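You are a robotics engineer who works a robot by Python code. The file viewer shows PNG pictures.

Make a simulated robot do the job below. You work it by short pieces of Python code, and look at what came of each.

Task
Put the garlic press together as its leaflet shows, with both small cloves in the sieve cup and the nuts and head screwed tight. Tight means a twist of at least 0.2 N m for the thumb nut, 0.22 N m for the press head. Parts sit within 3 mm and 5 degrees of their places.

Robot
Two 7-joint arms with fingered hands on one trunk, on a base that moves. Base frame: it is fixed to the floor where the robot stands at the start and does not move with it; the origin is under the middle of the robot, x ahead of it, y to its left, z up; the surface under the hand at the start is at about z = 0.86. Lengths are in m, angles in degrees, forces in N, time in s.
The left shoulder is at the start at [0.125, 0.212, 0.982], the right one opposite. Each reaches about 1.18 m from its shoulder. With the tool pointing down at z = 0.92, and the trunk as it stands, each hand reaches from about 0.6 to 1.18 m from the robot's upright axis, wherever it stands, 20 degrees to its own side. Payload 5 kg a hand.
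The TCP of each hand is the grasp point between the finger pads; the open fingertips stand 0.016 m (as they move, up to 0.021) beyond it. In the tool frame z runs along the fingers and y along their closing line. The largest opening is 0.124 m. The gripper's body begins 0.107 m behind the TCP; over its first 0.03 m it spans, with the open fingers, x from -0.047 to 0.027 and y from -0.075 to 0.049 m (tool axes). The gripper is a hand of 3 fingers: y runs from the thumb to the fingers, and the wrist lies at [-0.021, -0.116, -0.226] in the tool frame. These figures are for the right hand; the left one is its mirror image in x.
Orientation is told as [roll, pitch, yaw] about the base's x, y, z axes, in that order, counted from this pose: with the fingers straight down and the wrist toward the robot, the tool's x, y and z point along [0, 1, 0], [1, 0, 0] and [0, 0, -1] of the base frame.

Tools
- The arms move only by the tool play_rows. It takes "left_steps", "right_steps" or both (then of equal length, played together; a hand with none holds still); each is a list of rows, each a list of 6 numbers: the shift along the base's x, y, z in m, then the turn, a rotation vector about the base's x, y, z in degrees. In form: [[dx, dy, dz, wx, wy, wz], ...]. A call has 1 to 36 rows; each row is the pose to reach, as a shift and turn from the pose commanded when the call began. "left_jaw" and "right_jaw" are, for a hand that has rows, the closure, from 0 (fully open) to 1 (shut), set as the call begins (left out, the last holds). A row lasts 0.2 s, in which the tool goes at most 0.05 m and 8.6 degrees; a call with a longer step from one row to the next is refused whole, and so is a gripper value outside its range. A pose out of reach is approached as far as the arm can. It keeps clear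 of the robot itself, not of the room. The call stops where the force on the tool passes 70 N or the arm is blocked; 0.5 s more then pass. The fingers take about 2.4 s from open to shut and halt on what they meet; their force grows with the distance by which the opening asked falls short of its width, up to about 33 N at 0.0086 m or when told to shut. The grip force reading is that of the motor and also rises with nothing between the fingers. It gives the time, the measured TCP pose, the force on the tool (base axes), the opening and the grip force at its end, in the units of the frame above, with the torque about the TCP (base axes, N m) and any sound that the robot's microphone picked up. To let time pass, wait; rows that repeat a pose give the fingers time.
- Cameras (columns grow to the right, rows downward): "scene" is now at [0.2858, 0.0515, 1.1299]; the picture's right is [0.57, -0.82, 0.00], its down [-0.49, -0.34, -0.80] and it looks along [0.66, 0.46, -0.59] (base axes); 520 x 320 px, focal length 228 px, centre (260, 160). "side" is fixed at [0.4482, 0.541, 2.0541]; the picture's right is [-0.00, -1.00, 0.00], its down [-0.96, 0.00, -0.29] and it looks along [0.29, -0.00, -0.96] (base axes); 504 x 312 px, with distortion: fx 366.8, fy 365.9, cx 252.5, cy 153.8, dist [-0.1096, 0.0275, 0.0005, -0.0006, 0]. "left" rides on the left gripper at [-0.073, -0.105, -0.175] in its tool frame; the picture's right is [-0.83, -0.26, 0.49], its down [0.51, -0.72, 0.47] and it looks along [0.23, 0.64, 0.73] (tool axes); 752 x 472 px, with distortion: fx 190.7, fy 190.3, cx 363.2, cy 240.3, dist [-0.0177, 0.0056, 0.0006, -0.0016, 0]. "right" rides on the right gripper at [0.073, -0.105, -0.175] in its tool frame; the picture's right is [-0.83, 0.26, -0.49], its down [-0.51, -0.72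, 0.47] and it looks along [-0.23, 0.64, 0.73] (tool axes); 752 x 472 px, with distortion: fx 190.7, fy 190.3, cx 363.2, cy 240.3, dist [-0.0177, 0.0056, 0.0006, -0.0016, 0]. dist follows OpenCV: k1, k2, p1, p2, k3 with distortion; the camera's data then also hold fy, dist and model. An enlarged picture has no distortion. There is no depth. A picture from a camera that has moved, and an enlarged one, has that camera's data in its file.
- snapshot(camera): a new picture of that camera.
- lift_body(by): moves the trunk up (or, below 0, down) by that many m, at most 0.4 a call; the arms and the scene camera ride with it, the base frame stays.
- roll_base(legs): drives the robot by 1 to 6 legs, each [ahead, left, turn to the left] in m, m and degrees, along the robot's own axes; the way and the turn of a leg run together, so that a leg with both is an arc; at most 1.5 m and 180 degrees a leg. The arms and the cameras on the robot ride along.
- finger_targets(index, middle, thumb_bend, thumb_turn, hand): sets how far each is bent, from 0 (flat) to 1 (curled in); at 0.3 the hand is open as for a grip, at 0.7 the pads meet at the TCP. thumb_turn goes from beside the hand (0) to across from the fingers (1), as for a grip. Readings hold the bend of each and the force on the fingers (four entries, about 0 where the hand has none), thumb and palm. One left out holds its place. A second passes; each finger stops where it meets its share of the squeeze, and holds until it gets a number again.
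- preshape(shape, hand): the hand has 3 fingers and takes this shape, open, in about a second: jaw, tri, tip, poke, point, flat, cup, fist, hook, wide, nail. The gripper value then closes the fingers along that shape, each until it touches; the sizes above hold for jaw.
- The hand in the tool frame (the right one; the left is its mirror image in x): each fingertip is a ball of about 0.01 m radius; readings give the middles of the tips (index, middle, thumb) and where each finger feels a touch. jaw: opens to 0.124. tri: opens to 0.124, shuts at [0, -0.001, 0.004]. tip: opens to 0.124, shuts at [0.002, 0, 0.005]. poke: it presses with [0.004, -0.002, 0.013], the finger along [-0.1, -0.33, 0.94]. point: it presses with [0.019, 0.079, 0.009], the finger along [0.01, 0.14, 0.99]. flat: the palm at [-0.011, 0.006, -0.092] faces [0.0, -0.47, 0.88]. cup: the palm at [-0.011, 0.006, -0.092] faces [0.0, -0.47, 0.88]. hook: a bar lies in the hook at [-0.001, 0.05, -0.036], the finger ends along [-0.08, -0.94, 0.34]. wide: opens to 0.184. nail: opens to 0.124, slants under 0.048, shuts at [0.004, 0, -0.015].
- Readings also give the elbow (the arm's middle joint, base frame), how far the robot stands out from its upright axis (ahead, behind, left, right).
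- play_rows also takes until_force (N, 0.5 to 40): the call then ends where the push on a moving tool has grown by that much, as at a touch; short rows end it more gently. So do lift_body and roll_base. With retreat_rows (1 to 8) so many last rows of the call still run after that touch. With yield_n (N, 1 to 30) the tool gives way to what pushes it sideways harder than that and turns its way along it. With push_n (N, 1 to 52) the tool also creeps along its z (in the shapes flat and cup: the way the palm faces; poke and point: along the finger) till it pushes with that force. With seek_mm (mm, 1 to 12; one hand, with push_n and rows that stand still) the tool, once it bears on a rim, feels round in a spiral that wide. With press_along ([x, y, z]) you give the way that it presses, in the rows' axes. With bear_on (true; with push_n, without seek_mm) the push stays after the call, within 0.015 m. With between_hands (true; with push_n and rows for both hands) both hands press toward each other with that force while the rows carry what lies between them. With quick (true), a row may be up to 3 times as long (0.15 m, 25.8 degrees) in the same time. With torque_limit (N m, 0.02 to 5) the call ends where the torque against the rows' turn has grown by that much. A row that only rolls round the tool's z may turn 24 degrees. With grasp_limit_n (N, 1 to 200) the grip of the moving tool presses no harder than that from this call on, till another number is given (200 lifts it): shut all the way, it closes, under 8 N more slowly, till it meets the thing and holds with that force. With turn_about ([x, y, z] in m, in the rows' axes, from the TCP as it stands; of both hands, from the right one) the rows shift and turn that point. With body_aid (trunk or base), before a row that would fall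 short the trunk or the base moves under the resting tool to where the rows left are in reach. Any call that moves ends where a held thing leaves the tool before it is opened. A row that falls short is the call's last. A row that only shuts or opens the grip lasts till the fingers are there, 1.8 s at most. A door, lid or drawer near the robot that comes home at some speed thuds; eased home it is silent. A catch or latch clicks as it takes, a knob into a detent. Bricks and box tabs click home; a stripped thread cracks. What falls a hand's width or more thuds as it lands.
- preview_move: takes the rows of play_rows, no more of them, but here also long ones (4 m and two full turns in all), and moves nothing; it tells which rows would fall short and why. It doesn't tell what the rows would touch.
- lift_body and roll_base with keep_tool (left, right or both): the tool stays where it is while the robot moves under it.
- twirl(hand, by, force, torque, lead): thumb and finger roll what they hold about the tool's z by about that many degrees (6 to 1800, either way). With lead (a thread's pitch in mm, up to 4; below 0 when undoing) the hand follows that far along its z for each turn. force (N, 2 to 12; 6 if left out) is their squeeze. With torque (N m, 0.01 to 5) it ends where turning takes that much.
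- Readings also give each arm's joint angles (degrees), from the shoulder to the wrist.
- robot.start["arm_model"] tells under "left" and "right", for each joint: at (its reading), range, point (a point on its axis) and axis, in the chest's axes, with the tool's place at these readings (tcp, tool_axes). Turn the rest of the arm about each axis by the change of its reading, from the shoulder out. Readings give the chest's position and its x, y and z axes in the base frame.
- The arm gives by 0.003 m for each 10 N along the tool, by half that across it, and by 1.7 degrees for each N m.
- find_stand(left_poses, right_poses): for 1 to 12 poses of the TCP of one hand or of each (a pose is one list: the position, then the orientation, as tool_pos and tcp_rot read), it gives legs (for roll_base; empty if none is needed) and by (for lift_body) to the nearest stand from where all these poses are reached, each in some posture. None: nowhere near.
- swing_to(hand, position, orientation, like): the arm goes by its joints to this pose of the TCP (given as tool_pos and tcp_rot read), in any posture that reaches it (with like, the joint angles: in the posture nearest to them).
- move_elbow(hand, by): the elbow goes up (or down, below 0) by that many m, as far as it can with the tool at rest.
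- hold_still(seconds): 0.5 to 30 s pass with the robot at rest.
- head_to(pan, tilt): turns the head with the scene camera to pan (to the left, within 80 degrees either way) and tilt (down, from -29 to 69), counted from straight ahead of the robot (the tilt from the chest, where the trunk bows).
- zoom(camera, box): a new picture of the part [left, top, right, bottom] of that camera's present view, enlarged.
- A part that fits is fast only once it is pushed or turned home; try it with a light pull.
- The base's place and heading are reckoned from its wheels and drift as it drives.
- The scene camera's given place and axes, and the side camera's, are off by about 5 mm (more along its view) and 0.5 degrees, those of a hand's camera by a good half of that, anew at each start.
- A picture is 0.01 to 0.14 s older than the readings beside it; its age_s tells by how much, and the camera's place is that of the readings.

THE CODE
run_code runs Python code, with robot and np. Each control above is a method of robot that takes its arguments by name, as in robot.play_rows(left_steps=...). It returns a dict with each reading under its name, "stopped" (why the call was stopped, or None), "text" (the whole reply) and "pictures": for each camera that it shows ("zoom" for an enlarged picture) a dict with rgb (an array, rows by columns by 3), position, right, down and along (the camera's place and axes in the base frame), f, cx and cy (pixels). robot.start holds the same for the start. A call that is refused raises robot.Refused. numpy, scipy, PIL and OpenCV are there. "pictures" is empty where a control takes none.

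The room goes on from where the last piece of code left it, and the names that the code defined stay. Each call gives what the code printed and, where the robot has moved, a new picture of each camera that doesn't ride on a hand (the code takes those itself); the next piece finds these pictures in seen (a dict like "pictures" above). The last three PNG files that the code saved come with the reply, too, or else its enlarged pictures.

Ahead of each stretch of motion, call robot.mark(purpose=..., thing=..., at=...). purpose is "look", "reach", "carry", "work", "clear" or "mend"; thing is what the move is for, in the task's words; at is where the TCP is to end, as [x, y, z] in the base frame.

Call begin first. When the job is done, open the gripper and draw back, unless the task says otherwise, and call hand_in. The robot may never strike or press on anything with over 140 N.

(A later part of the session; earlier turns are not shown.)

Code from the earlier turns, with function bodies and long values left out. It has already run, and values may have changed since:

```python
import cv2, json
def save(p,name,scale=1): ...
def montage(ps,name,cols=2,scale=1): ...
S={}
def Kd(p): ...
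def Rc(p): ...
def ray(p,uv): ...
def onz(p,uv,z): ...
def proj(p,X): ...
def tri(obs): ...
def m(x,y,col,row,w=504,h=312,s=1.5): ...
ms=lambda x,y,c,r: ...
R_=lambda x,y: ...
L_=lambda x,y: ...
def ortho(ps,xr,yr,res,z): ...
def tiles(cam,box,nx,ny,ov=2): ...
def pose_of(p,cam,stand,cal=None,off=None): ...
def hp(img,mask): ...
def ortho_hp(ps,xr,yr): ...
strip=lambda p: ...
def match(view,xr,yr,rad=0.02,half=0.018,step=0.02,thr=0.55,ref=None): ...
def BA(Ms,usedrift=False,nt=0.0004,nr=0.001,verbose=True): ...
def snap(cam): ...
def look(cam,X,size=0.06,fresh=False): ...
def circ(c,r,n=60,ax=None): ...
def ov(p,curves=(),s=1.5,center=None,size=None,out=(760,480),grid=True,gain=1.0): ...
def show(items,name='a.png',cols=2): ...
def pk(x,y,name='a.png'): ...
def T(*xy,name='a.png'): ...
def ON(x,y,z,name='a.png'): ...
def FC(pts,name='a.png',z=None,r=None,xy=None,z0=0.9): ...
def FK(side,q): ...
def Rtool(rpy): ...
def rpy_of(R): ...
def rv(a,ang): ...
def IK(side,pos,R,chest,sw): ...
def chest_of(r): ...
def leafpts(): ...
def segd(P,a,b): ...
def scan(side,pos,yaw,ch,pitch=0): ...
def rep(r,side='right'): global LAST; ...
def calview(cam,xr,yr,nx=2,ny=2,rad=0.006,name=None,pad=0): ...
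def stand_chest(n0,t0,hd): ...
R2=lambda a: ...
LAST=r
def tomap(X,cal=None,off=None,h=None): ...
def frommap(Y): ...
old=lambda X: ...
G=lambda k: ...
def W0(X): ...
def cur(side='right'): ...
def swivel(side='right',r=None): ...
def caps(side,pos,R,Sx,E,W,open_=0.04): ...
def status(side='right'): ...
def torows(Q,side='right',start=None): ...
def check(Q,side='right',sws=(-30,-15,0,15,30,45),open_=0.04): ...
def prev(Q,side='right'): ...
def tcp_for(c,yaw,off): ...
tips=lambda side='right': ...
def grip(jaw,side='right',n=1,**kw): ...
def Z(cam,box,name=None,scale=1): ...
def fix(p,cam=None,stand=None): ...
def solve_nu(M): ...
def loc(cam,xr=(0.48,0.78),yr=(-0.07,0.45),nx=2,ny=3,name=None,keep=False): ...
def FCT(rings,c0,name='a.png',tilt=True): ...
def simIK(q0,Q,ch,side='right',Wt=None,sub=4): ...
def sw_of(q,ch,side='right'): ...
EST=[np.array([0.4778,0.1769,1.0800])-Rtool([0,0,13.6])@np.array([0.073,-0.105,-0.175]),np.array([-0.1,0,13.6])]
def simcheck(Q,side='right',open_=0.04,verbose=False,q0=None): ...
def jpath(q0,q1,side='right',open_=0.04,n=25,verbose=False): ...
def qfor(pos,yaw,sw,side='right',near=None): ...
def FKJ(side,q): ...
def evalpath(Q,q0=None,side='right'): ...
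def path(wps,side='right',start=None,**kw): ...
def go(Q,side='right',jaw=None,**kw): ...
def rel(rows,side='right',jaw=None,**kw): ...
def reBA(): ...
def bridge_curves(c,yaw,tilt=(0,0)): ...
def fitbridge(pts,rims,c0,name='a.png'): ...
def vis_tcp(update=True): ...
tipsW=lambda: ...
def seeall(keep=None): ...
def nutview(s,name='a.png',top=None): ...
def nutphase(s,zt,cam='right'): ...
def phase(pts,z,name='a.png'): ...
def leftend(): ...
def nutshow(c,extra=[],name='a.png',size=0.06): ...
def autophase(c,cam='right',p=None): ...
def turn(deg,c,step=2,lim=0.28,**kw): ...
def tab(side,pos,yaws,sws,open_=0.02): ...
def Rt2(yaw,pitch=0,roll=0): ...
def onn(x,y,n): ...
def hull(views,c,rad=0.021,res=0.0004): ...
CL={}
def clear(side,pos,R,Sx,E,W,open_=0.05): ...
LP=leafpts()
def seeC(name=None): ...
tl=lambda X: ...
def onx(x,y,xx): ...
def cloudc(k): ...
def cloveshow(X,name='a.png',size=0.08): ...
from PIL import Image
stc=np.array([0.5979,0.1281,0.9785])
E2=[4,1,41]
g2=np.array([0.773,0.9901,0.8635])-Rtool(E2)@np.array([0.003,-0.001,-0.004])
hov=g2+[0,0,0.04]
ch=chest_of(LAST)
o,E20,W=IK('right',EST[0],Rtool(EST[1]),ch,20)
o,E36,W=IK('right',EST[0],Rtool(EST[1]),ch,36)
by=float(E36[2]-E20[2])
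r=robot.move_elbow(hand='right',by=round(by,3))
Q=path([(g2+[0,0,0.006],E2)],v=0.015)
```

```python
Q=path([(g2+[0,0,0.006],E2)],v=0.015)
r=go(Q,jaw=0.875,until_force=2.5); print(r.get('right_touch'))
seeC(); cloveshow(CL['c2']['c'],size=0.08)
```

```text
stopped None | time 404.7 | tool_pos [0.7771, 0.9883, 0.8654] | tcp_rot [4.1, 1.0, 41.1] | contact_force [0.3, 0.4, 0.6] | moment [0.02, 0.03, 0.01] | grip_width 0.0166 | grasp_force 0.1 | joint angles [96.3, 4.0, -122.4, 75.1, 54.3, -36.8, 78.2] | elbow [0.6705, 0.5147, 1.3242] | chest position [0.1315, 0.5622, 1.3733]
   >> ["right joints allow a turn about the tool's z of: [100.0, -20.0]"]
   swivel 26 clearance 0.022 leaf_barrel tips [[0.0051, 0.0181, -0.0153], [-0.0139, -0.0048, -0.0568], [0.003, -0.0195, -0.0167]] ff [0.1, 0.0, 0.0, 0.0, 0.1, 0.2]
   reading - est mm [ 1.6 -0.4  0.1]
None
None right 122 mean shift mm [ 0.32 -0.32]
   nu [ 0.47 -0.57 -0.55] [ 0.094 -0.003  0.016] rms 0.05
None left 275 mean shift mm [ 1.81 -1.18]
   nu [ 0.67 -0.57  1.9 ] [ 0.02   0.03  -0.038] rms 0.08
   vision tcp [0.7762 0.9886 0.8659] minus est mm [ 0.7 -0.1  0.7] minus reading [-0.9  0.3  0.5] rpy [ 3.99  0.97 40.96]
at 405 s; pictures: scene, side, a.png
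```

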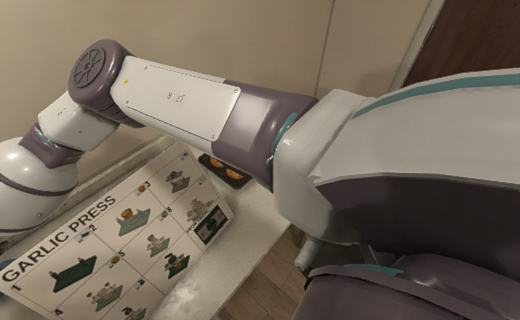

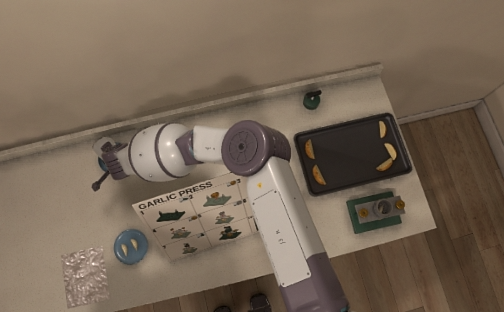

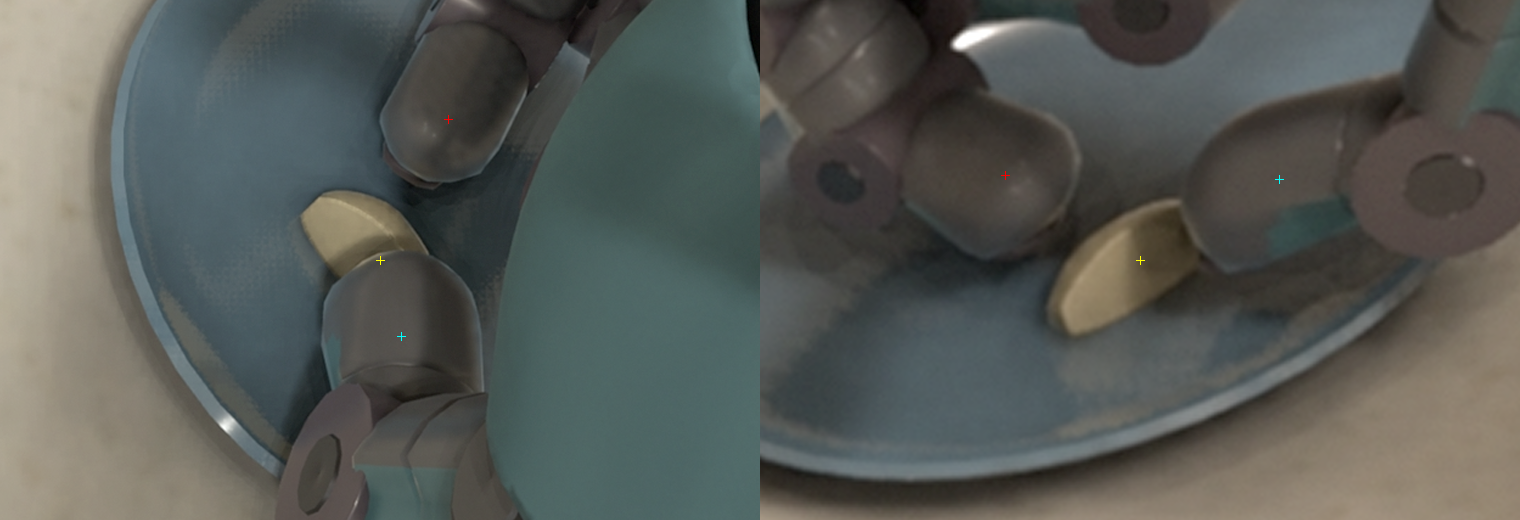

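```python
sw,Sx,E,W=swivel('right');p,R=cur('right');cp=caps('right',p,R,Sx,E,W,0.01)
a,b,rr=cp['barrel']; 
t=np.clip(((LP-a)@(b-a))/((b-a)@(b-a)),0,1);d=np.linalg.norm(LP-(a+t[:,None]*(b-a)),axis=1);k=d.argmin();print(LP[k],a,b,t[k],d[k]-rr, W,E)
X=LP[k]; Cx=a+t[k]*(b-a); Y=Cx+(X-Cx)/np.linalg.norm(X-Cx)*rr
print(X,Y)
for c in ['left','scene','side','right']: snap(c)
show([ov(look(c,X,0.35),[[X],[Y],[Cx]],center=X,size=0.35,out=(760,520),gain=1.3) for c in ['left','scene','side']],'a.png',2)
```

```text
[0.6243 0.727  1.1257] [0.703  0.7774 1.1596] [0.6908 0.6761 1.2227] 0.27368190422438604 0.021947180578542197 [0.7164 0.8872 1.0913] [0.671  0.5131 1.3241]
[0.6243 0.727  1.1257] [0.6419 0.7323 1.1376]
at 405 s; pictures: a.png
```

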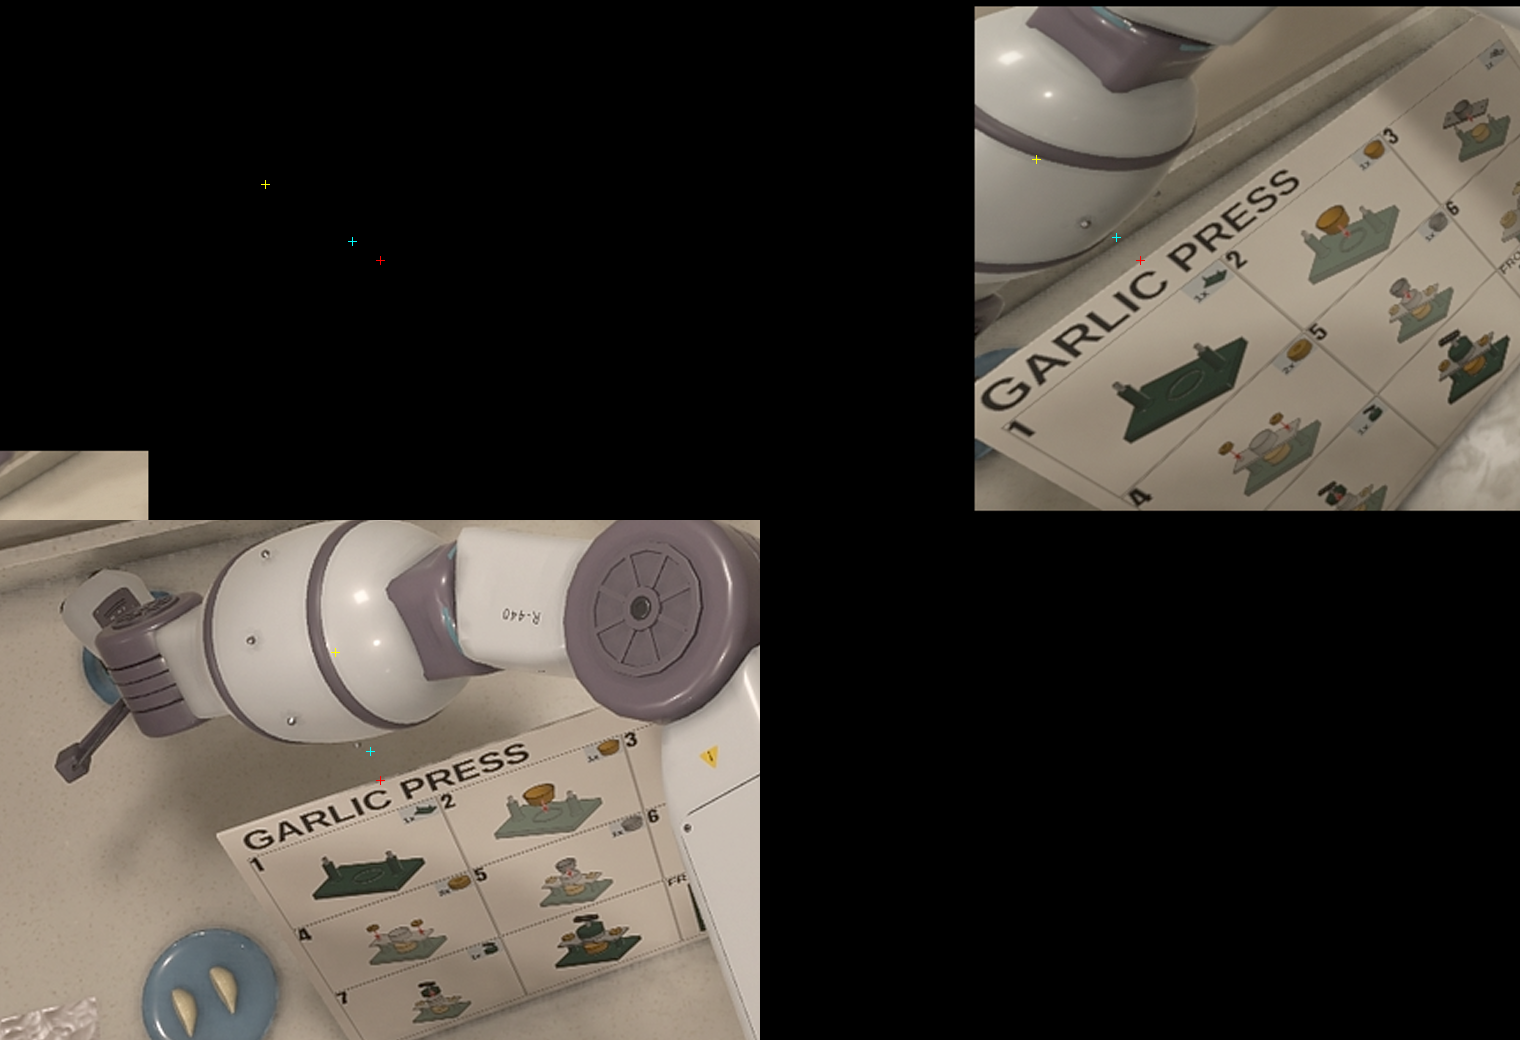

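```python
d=g2-EST[0]; print(d)
r=rel([[d[0]*min(1,k/2),d[1]*min(1,k/2),z] for k,z in enumerate([-0.002,-0.004,-0.0055,-0.0065,-0.0073,-0.0080,-0.0087,-0.0094],1)],until_force=3.0); print(r.get('right_touch'))
seeC(); cloveshow(CL['c2']['c'],size=0.08)
```

```text
[-0.0007  0.0001 -0.0067]
stopped stopped in row 6 (right hand): the force on the tool changed by as much as was asked; the commanded pose now lies on the row's line, as far along as the tool got | time 406.4 | tool_pos [0.7756, 0.99, 0.8593] | tcp_rot [3.9, 1.0, 40.9] | contact_force [-1.0, -0.2, 1.4] | moment [-0.04, 0.03, 0.01] | grip_width 0.0156 | grasp_force 0.1 | joint angles [93.2, 5.2, -118.0, 74.5, 52.6, -39.3, 75.0] | elbow [0.6704, 0.5043, 1.2992] | chest position [0.1315, 0.5621, 1.3731]
   >> ["right joints allow a turn about the tool's z of: [100.0, -20.0]", "stopped in row 6 (right hand): the force on the tool changed by as much as was asked; the commanded pose now lies on the row's line, as far along as the tool got"]
   swivel 20 clearance 0.013 leaf_barrel tips [[0.0051, 0.0181, -0.0153], [-0.0139, -0.0048, -0.0568], [0.003, -0.0192, -0.0171]] ff [0.1, 0.1, 0.0, 0.0, 1.1, 0.0]
   moved mm [-1.5  1.7 -6.1]
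[None, None, [0.0012, -0.0357, -0.0094]]
None right 123 mean shift mm [-0.79 -0.52]
   nu [-0.52 -0.23 -0.73] [-0.016 -0.026  0.074] rms 0.06
None left 273 mean shift mm [ 1.75 -1.18]
   nu [ 0.76 -0.49  1.91] [ 0.011  0.041 -0.04 ] rms 0.08
   vision tcp [0.775  0.9896 0.86  ] minus est mm [-0.6 -0.4  0.7] minus reading [-0.6 -0.4  0.7] rpy [ 4.01  1.11 40.96]
at 406 s; pictures: scene, side, a.png
```

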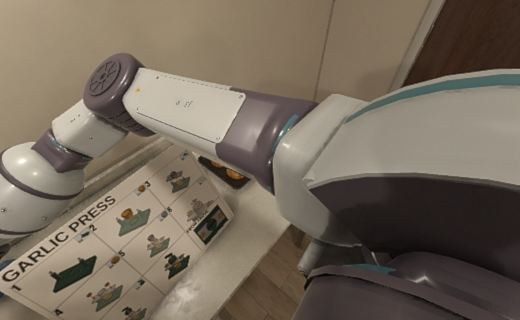

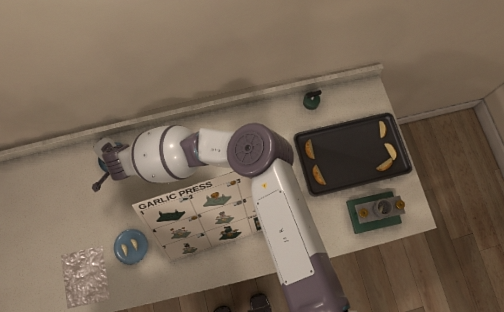

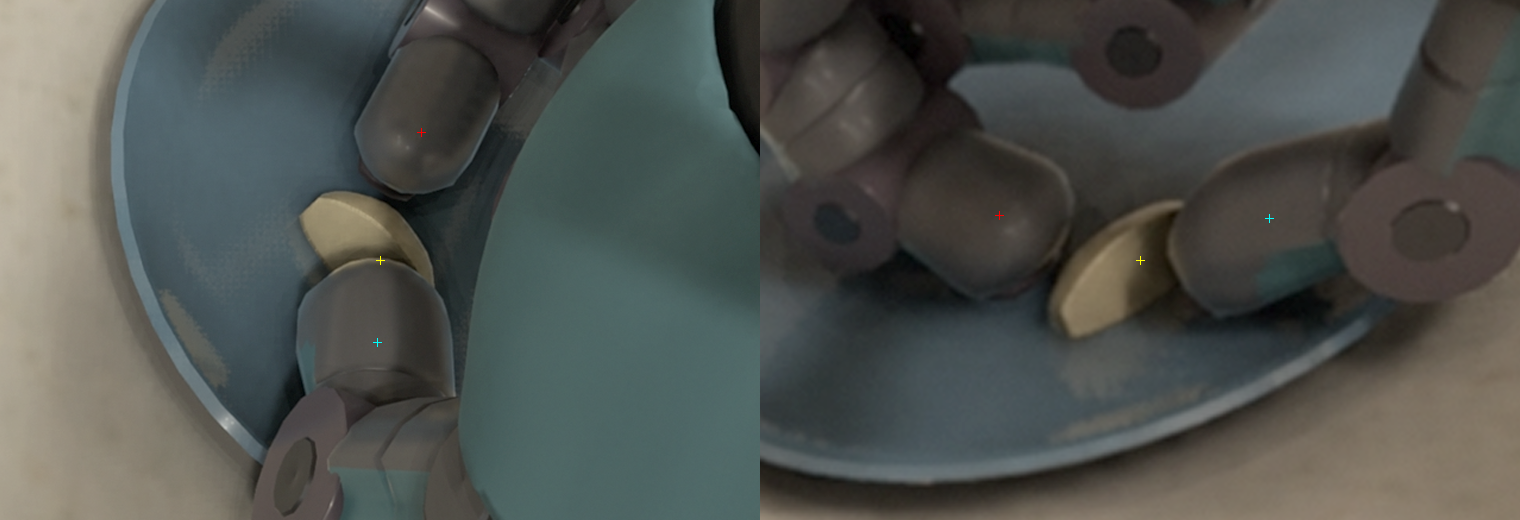

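```python
yv=Rtool(EST[1])[:,1]; yv[2]=0
r=rel([yv*0.0007,yv*0.0012,yv*0.0012,yv*0.0012,yv*0.0012],jaw=0.92,push_n=3,grasp_limit_n=5); print(r.get('right_touch'),r.get('right_mean force'))
seeC(); cloveshow(CL['c2']['c'],size=0.08)
```

```text
stopped None | time 408.1 | tool_pos [0.7766, 0.9907, 0.8574] | tcp_rot [3.9, 1.0, 41.0] | contact_force [-0.1, -0.9, 2.7] | moment [-0.02, 0.03, 0.02] | grip_width 0.0088 | grasp_force 0.5 | joint angles [92.9, 5.1, -117.9, 74.1, 52.5, -39.1, 75.0] | elbow [0.6697, 0.5058, 1.2975] | chest position [0.1312, 0.5619, 1.3713]
   >> ["right joints allow a turn about the tool's z of: [100.0, -20.0]"]
   swivel 20 clearance 0.011 leaf_barrel tips [[0.0054, 0.0139, -0.015], [-0.0131, -0.0055, -0.0601], [0.0033, -0.0156, -0.0173]] ff [2.0, 0.0, 0.1, 0.0, 1.1, 0.0]
   moved mm [ 1.   0.7 -1.9]
[[0.0048, 0.012, -0.0059], None, [-0.0013, -0.0319, -0.0109]] [-0.04, 0.04, 2.97]
None right 123 mean shift mm [-0.49 -0.49]
   nu [-0.41 -0.32 -0.73] [ 0.027 -0.041 -0.009] rms 0.06
None left 274 mean shift mm [ 1.76 -1.24]
   nu [ 0.69 -0.56  1.93] [ 0.013  0.038 -0.04 ] rms 0.08
   vision tcp [0.7753 0.991  0.8584] minus est mm [-1.3  0.3  1. ] minus reading [-1.3  0.3  1. ] rpy [ 4.05  0.97 40.97]
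at 408 s; pictures: scene, side, a.png
```

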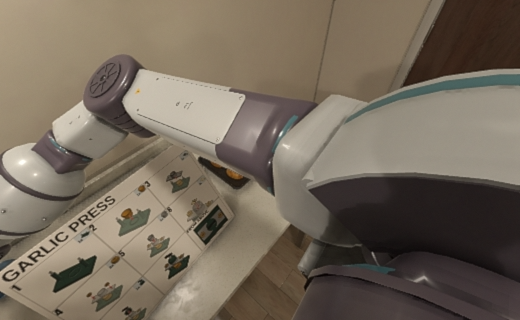

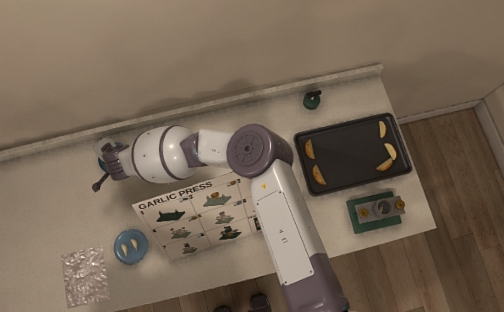

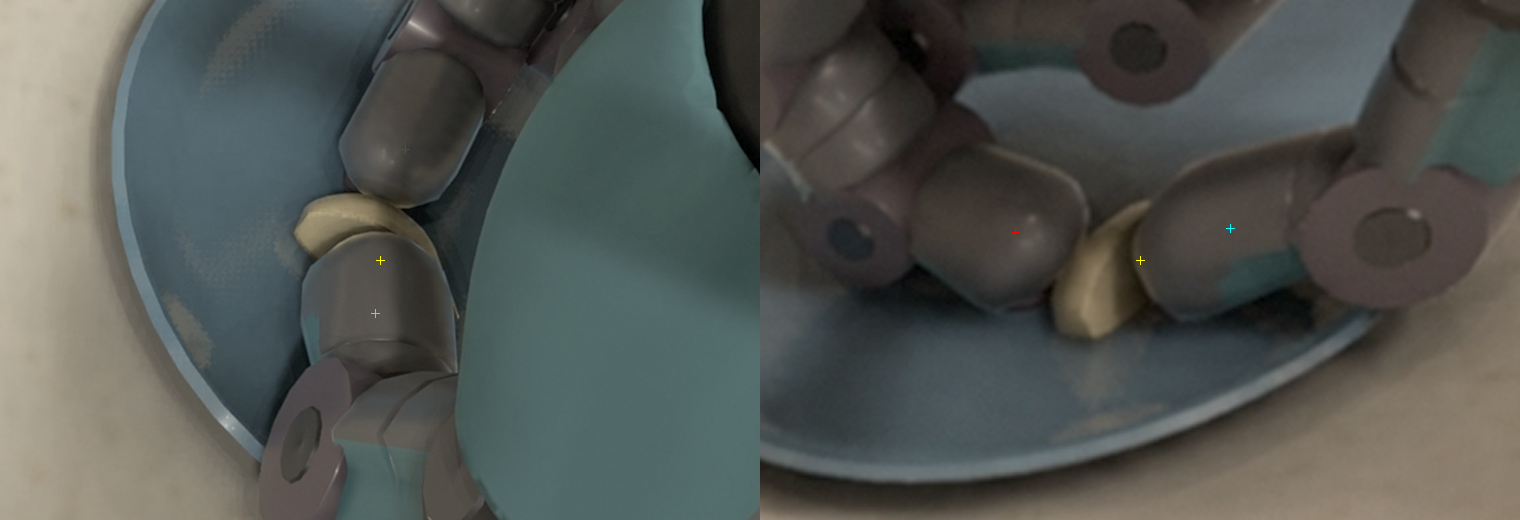

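```python
r=grip(1.0,n=3,grasp_limit_n=5,push_n=3); print(r.get('right_touch'))
seeC(); cloveshow(CL['c2']['c'],'b.png',size=0.06)
ff=r['right_finger forces']
if r['right_grip_width']>0.003 and min(ff[0],ff[4])>2:
    robot.mark(purpose='carry',thing='second small clove',at=[0.598,0.128,0.98])
    r=rel([[0,0,z] for z in [0.004,0.010,0.018,0.026,0.034,0.042]])
    print(r.get('right_touch'))
    seeC(); cloveshow(EST[0]+[0,0,0.005],size=0.06)
```

```text
stopped None | time 409.1 | tool_pos [0.7767, 0.9905, 0.8574] | tcp_rot [3.9, 1.0, 40.9] | contact_force [-1.1, -0.1, 3.4] | moment [0.0, 0.02, 0.04] | grip_width 0.0072 | grasp_force 5.6 | joint angles [93.0, 5.1, -117.9, 74.2, 52.4, -39.1, 75.0] | elbow [0.6697, 0.5058, 1.2975] | chest position [0.1312, 0.5618, 1.3713]
   >> ["right joints allow a turn about the tool's z of: [100.0, -20.0]"]
   swivel 20 clearance 0.011 leaf_barrel tips [[0.0056, 0.0117, -0.0149], [-0.0136, -0.0044, -0.0684], [0.0033, -0.0138, -0.0173]] ff [3.3, 0.0, 0.1, 0.1, 3.6, 0.0]
[[0.0039, 0.0063, -0.0102], None, [0.0011, -0.0067, -0.0072]]
None right 124 mean shift mm [-0.38 -0.4 ]
   nu [-0.32 -0.28 -0.66] [ 0.028 -0.043 -0.001] rms 0.05
None left 274 mean shift mm [ 1.81 -1.25]
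   nu [ 0.72 -0.55  2.01] [ 0.013  0.041 -0.039] rms 0.08
   vision tcp [0.7754 0.9908 0.8584] minus est mm [ 0.1 -0.2 -0. ] minus reading [-1.3  0.3  1. ] rpy [ 4.04  0.97 40.95]
stopped None | time 410.6 | tool_pos [0.7752, 0.9925, 0.8984] | tcp_rot [3.9, 1.0, 40.9] | contact_force [-1.1, 0.8, 0.8] | moment [-0.04, 0.01, 0.02] | grip_width 0.0061 | grasp_force 3.1 | joint angles [96.0, 6.2, -116.8, 77.2, 54.9, -41.1, 74.1] | elbow [0.6728, 0.4978, 1.3254] | chest position [0.1307, 0.5619, 1.3717]
   >> ["right joints allow a turn about the tool's z of: [110.0, -20.0]"]
   swivel 20 clearance 0.034 leaf_barrel tips [[0.0056, 0.0117, -0.0149], [-0.0132, -0.0038, -0.0651], [0.0027, -0.0123, -0.0172]] ff [1.0, 0.0, 0.0, 0.1, 1.0, 0.1]
   moved mm [-1.5  2.  41. ]
[[0.0012, 0.0045, -0.0076], None, [0.0022, -0.0046, -0.0102]]
None right 127 mean shift mm [-0.78 -0.06]
   nu [-0.86  0.06 -0.37] [-0.009 -0.05   0.031] rms 0.06
None left 275 mean shift mm [ 1.75 -1.22]
   nu [ 0.7  -0.53  1.96] [ 0.011  0.041 -0.038] rms 0.08
   vision tcp [0.775  0.9914 0.899 ] minus est mm [-0.5  0.6 -1.4] minus reading [-0.2 -1.1  0.6] rpy [ 3.99  0.94 40.93]
at 411 s; pictures: scene, side, b.png, a.png
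```

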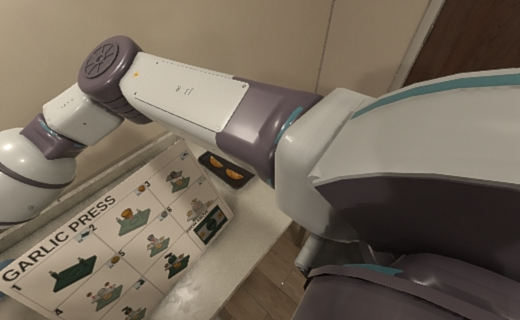

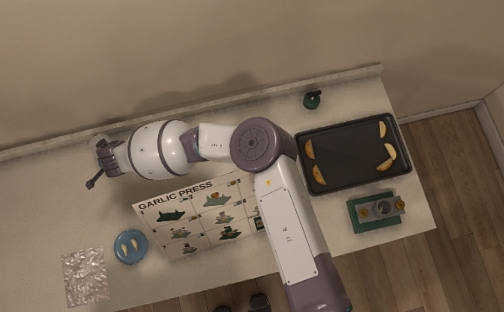

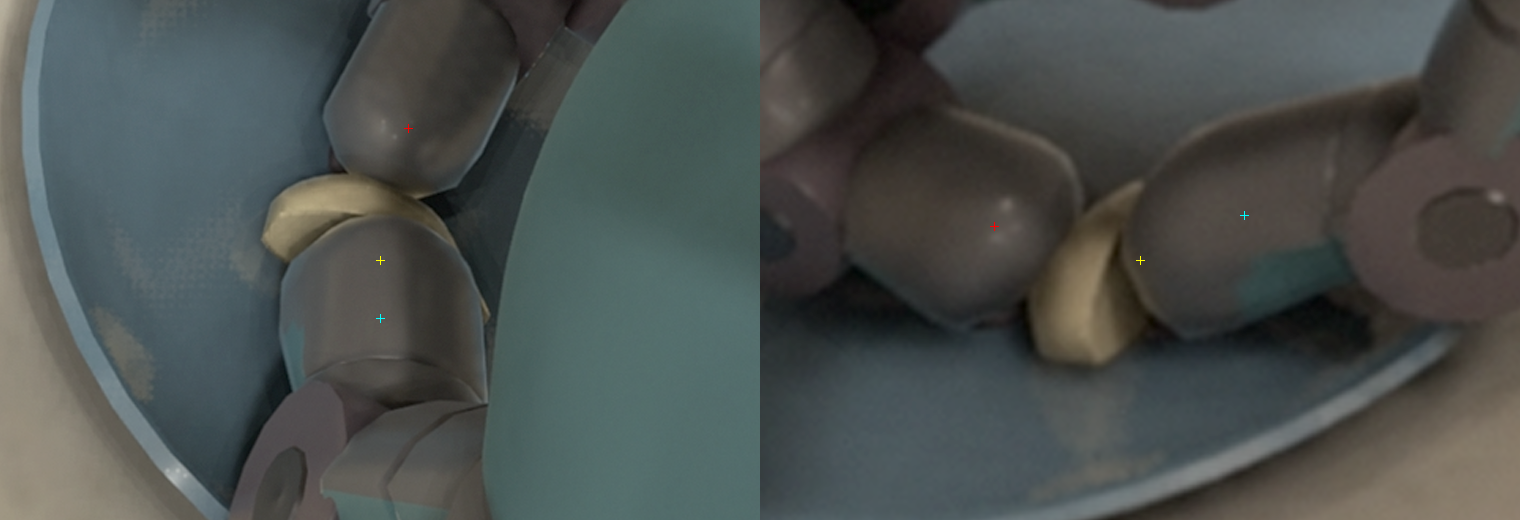

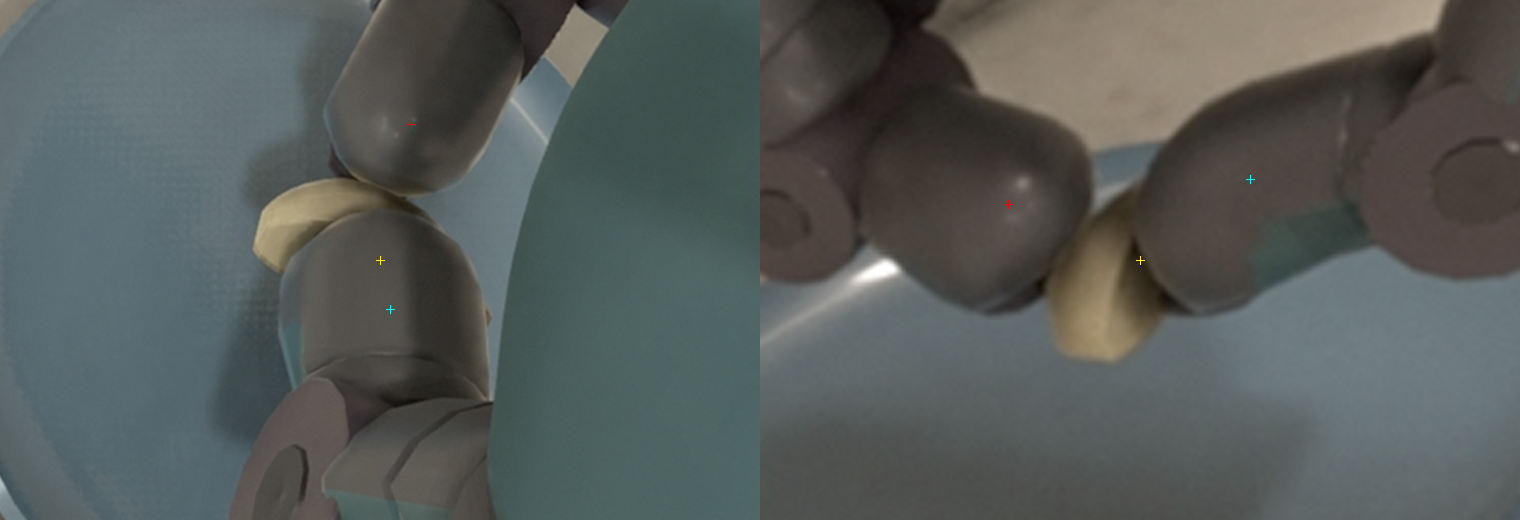

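```python
q=fix(S['right']); cc=proj(q,EST[0]+[0,0,0.007])[0]; box=[cc[0]-63,cc[1]-39.5,cc[0]+63,cc[1]+39.5]
A0=np.asarray(Z('right',box)['rgb']).copy()
r=rel([[0,0,0.003*k] for k in range(1,7)])
print(r.get('right_touch'))
A1=np.asarray(Z('right',box)['rgb']).copy()
cr=lambda A:cv2.resize(A[130:330,230:530].astype('uint8'),None,fx=2.5,fy=2.5,interpolation=cv2.INTER_CUBIC)
Image.fromarray(np.hstack([cr(A0),cr(A1)])).save('b.png')
seeC(); cloveshow(EST[0]+[0,0,0.005],size=0.06)
```

```text
stopped None | time 412.1 | tool_pos [0.7777, 0.991, 0.9176] | tcp_rot [3.9, 1.0, 40.9] | contact_force [-0.1, 0.3, 0.5] | moment [-0.03, -0.03, 0.04] | grip_width 0.0061 | grasp_force 2.7 | joint angles [97.2, 6.8, -116.0, 78.5, 56.1, -42.1, 73.3] | elbow [0.6784, 0.4925, 1.3362] | chest position [0.1311, 0.5618, 1.3717]
   >> ["right joints allow a turn about the tool's z of: [110.0, -20.0]"]
   swivel 20 clearance 0.044 leaf_barrel tips [[0.0056, 0.0117, -0.0149], [-0.0132, -0.0038, -0.0651], [0.0027, -0.0123, -0.0172]] ff [1.1, 0.0, 0.1, 0.0, 1.0, 0.0]
   moved mm [ 2.5 -1.5 19.2]
[[0.0015, 0.0042, -0.008], None, [0.002, -0.0041, -0.01]]
None right 129 mean shift mm [-0.24  0.21]
   nu [ 0.34  0.55 -0.61] [-0.051  0.052  0.124] rms 0.06
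None left 280 mean shift mm [ 1.87 -1.27]
   nu [ 0.69 -0.54  1.98] [ 0.011  0.034 -0.038] rms 0.08
   vision tcp [0.7756 0.991  0.9176] minus est mm [ 0.7 -0.4  0.7] minus reading [-2.1  0.   0. ] rpy [ 3.98  0.95 40.96]
at 412 s; pictures: scene, side, b.png, a.png
```

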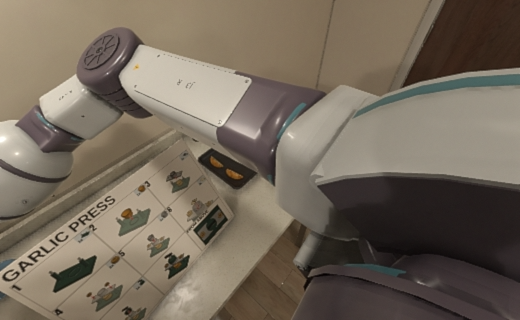

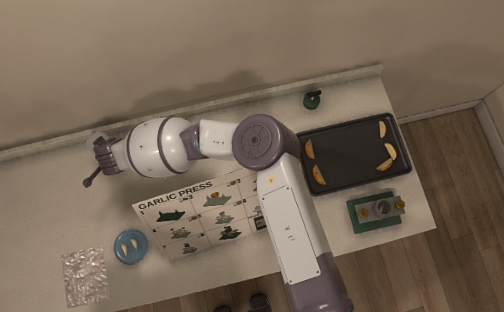

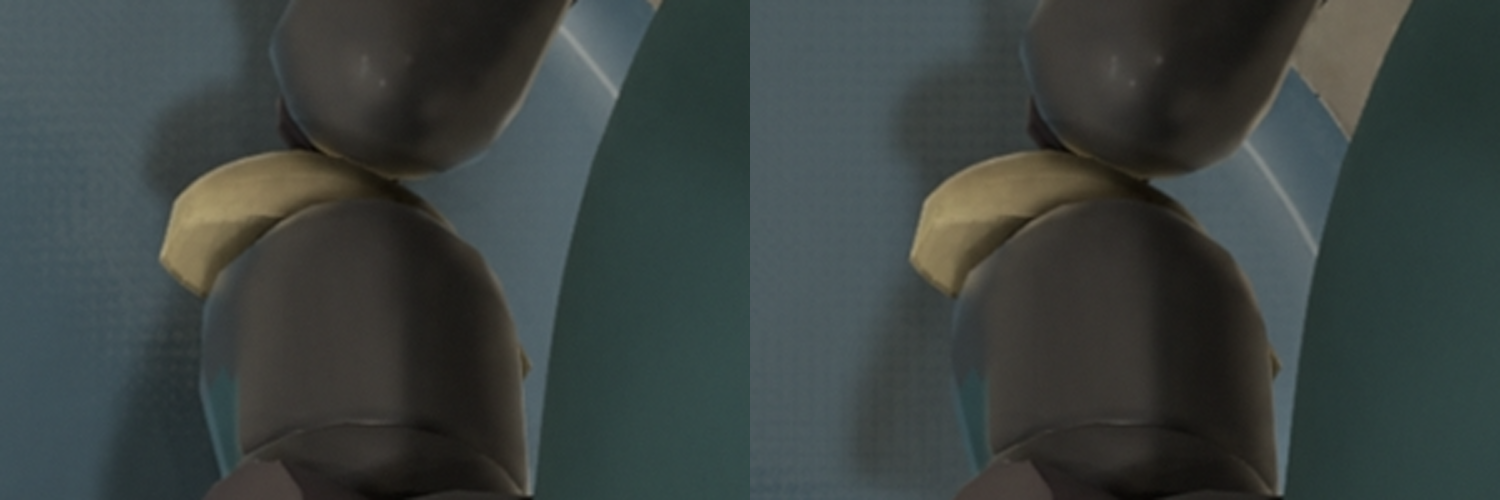

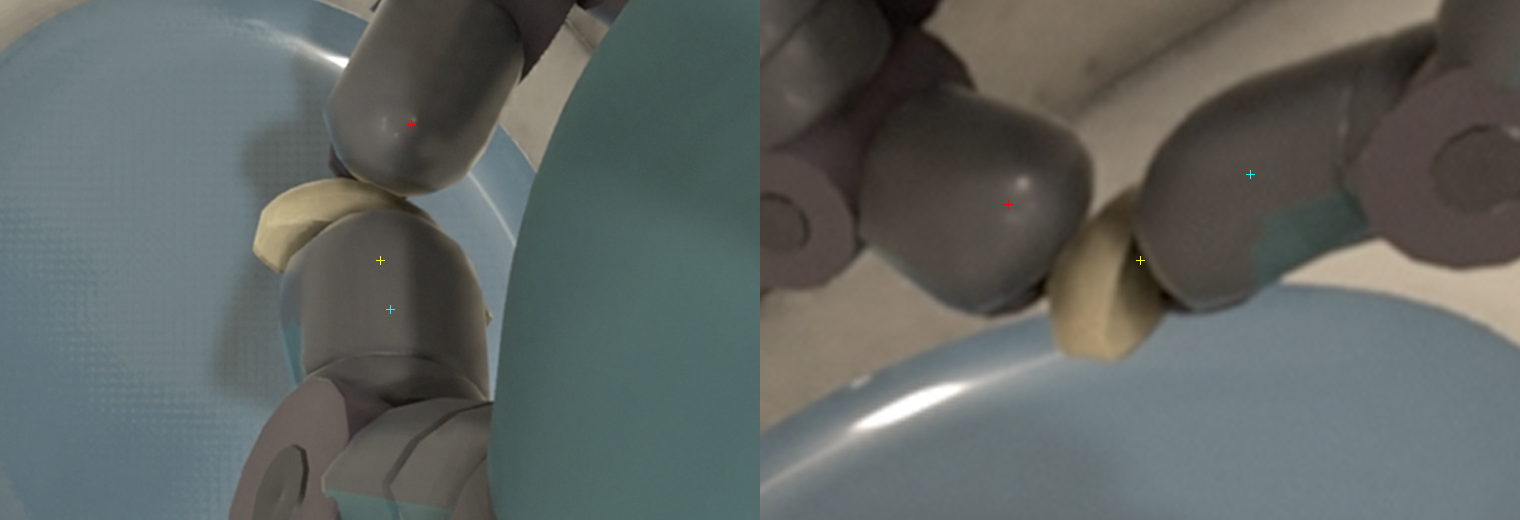

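```python
fl=stc-[0,0,0.028]
pz=look('side',stc-[0,0,0.012],0.06,fresh=True)
show([ov(pz,[circ(stc,0.0207),circ(fl,0.0207),[fl],[fl+[0.01,0,0]],[fl+[0,0.01,0]]],center=stc-[0,0,0.012],size=0.06,out=(1100,800),gain=1.6)],'a.png',1)
```

```text
at 412 s; pictures: a.png
```

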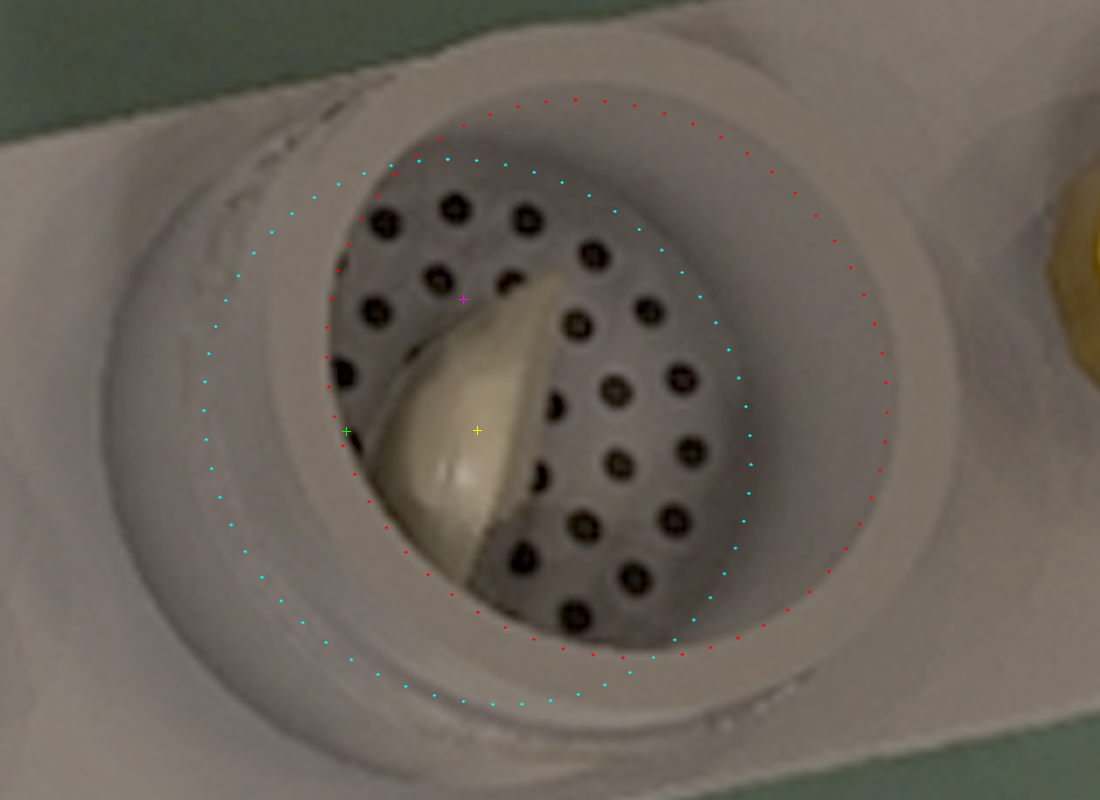

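```python
yw=60
tgt=tcp_for(stc+[0,0,0.012],yw,[-0.001,-0.001+0.006,0])
Q=path([((0.777,0.988,1.0),45),((0.79,0.945,1.09),53),((0.84,0.72,1.15),70),((0.86,0.40,1.13),84),((0.72,0.17,1.08),72),(tgt+[0.012,0.002,0.028],yw+2),(tgt,yw)])
qs=simcheck(Q,open_=0.015)
robot.mark(purpose='carry',thing='second small clove',at=[float(a) for a in tgt])
r=go(Q); print(r.get('right_touch'))
seeall(); vis_tcp()
show([ov(look(c,stc,0.09),[circ(stc,0.0255),circ(stc,0.0207),[EST[0]]],center=stc,size=0.09,out=(760,520),gain=1.3) for c in ['right','scene']],'a.png',2)
```

```text
rows 32 sw [20, 21, 22, 22, 22, 22, 21, 20, 19, 17, 15, 14, 12, 10, 9, 8, 7, 6, 5, 5, 4, 4, 3, 3, 3, 2, 3, 3, 4, 6, 8, 9] 
  min clear 0.049 leaf_barrel row 1 margins [56. 26. 31. 23. 44. 53. 99.] min|q6| 41.0 max step [3. 5. 3. 3. 5. 3. 8.] end [ 103.  121. -113.  121.  108.  -48.  -54.]
stopped None | time 419.0 | tool_pos [0.5942, 0.1254, 0.9895] | tcp_rot [0.1, 0.2, 59.7] | contact_force [-0.2, -0.5, 0.2] | moment [0.0, -0.01, -0.02] | grip_width 0.0045 | grasp_force 3.1 | joint angles [103.2, 120.6, -112.5, 121.7, 107.9, -48.2, -53.5] | elbow [0.1498, -0.1055, 1.3418] | chest position [0.1324, 0.5624, 1.3707]
   >> ["right joints allow a turn about the tool's z of: [170.0, -160.0]"]
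   swivel 9 clearance 0.248 leaf_fing tips [[0.0056, 0.0117, -0.0149], [-0.0122, -0.004, -0.0649], [0.003, -0.0131, -0.0167]] ff [2.6, 0.0, 0.1, 0.1, 2.4, 0.0]
   reading - est mm [-0.3  1.1 -1. ]
[[-0.0001, 0.0051, -0.007], None, [-0.0005, -0.0052, -0.0082]]
None right 101 mean shift mm [0.92 0.45]
   nu [ 0.98  1.45 -0.97] [-0.045 -0.004 -0.085] rms 0.07
None scene 170 mean shift mm [ 0.69 -0.01]
   nu [ 0.92 -0.28  0.  ] [0.011 0.011 0.007] rms 0.07
   vision tcp [0.5948 0.1247 0.9908] minus est mm [0.2 0.4 0.3] minus reading [ 0.6 -0.7  1.3] rpy [ 0.05  0.23 59.74]
at 419 s; pictures: scene, side, a.png
```

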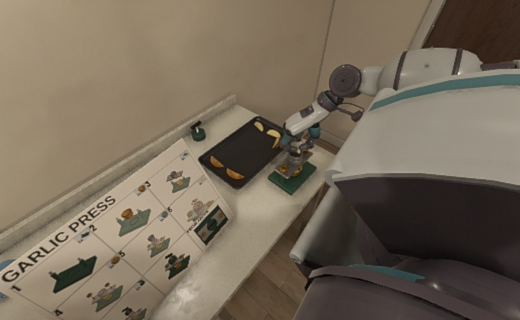

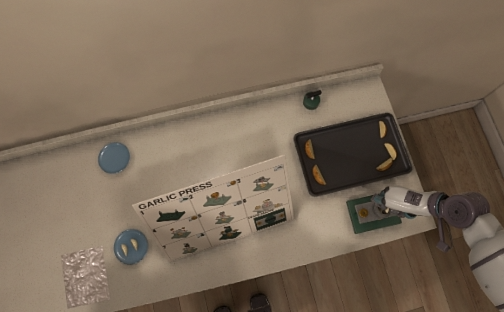

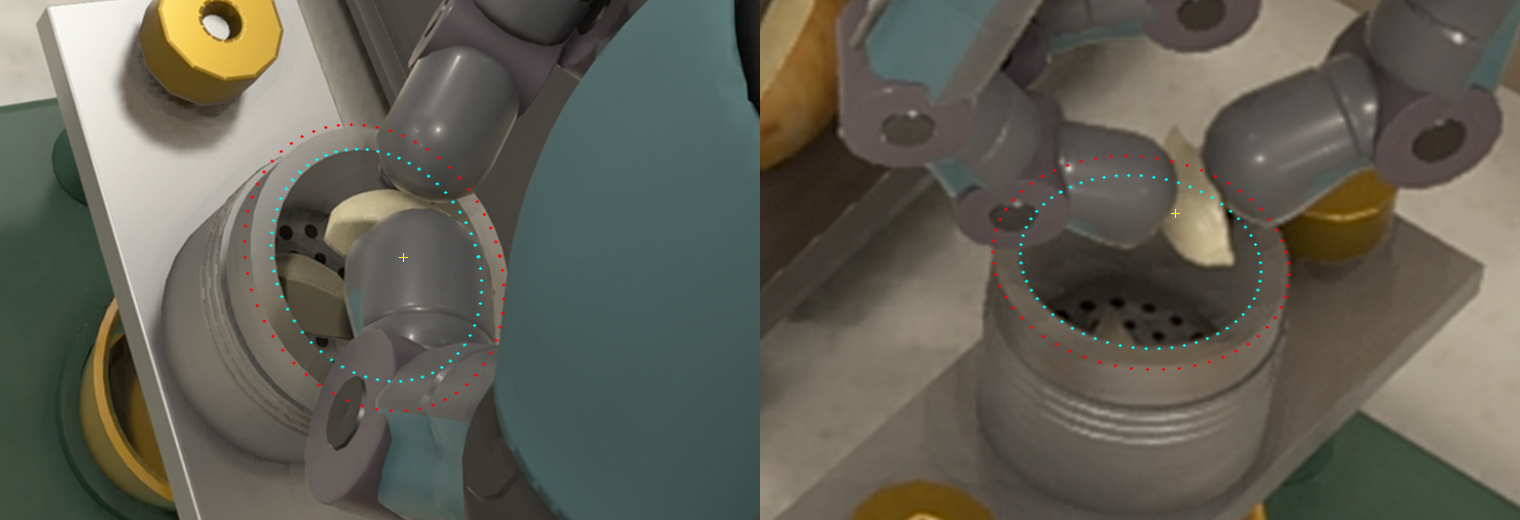

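```python
a=T((333,245),(1228,262)); b=T((496,292),(1173,128))
print(a,b)
for X in (a,b):
    X=np.array(X[0]); print(Rtool(EST[1]).T@(X-EST[0]), (X-stc), np.linalg.norm((X-stc)[:2]))
```

```text
(array([0.5805, 0.1264, 0.9923]), array([0.57, 0.57])) (array([0.6061, 0.1161, 0.9975]), array([0.4, 0.4]))
[ 0.0132 -0.0057 -0.0015] [-0.0174 -0.0017  0.0138] 0.017450989761379296
[-0.0141 -0.0018 -0.0068] [ 0.0082 -0.012   0.019 ] 0.014523214118476412
at 419 s; pictures: none, as the robot has not moved
```

```python
R=Rtool(EST[1]); tgt=EST[0]+R[:,0]*(-0.0012)+R[:,1]*0.0005; tgt[2]=0.9787; print(tgt,EST[0])
robot.mark(purpose='carry',thing='second small clove',at=[float(a) for a in tgt])
Q=path([(tgt,60)],v=0.008)
r=go(Q,until_force=2.0); print(r.get('right_touch'))
if r['stopped'] is None:
    robot.mark(purpose='clear',thing='second small clove',at=[float(a) for a in tgt])
    r=grip(0.80,n=2); print(r.get('right_touch'))
seeall()
show([ov(look(c,stc,0.09),[],center=stc,size=0.09,out=(760,520),gain=1.3) for c in ['right','scene']],'a.png',2)
H=G('head')
show([ov(look(c,np.array([H[0],H[1],0.895]),0.13),[],center=np.array([H[0],H[1],0.895]),size=0.13,out=(760,520),gain=1.8) for c in ['side','scene']],'b.png',2)
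print(H)
```

```text
[0.5961 0.1245 0.9787] [0.5948 0.1247 0.9908]
stopped None | time 420.1 | tool_pos [0.5956, 0.123, 0.9771] | tcp_rot [0.2, 0.2, 59.8] | contact_force [-0.4, -1.0, -0.1] | moment [-0.04, -0.01, -0.02] | grip_width 0.0045 | grasp_force 2.6 | joint angles [103.1, 119.8, -114.1, 120.8, 107.9, -46.7, -54.4] | elbow [0.1524, -0.1074, 1.3429] | chest position [0.1325, 0.5624, 1.3707]
   >> ["right joints allow a turn about the tool's z of: [170.0, -160.0]"]
   swivel 11 clearance 0.248 leaf_fing tips [[0.0056, 0.0117, -0.0149], [-0.0122, -0.004, -0.0649], [0.003, -0.0131, -0.0167]] ff [2.6, 0.0, 0.1, 0.1, 2.5, 0.0]
   reading - est mm [-0.5 -1.5 -1.6]
[[-0.0004, 0.0052, -0.0069], None, [-0.0001, -0.0051, -0.0081]]
stopped None | time 421.7 | tool_pos [0.5955, 0.123, 0.9773] | tcp_rot [0.1, 0.2, 59.8] | contact_force [0.2, -0.5, -1.1] | moment [-0.02, -0.04, 0.01] | grip_width 0.0242 | grasp_force 0.1 | joint angles [103.1, 119.8, -114.1, 120.9, 107.9, -46.7, -54.4] | elbow [0.1524, -0.1074, 1.3429] | chest position [0.1326, 0.5624, 1.3707]
   >> ["right joints allow a turn about the tool's z of: [170.0, -160.0]"]
   swivel 11 clearance 0.239 leaf_fing tips [[0.0053, 0.0221, -0.0146], [-0.0126, -0.0031, -0.0571], [0.0023, -0.0231, -0.0162]] ff [0.0, 0.0, 0.0, 0.0, 0.0, 0.0]
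None
None right 97 mean shift mm [0.47 1.79]
   nu [0.76 1.24 0.75] [0.012 0.066 0.047] rms 0.07
None scene 169 mean shift mm [ 0.75 -0.05]
   nu [ 0.71 -0.26  0.16] [0.015 0.003 0.006] rms 0.07
[0.9944 0.3111 0.8608]
at 422 s; pictures: scene, side, a.png, b.png
```

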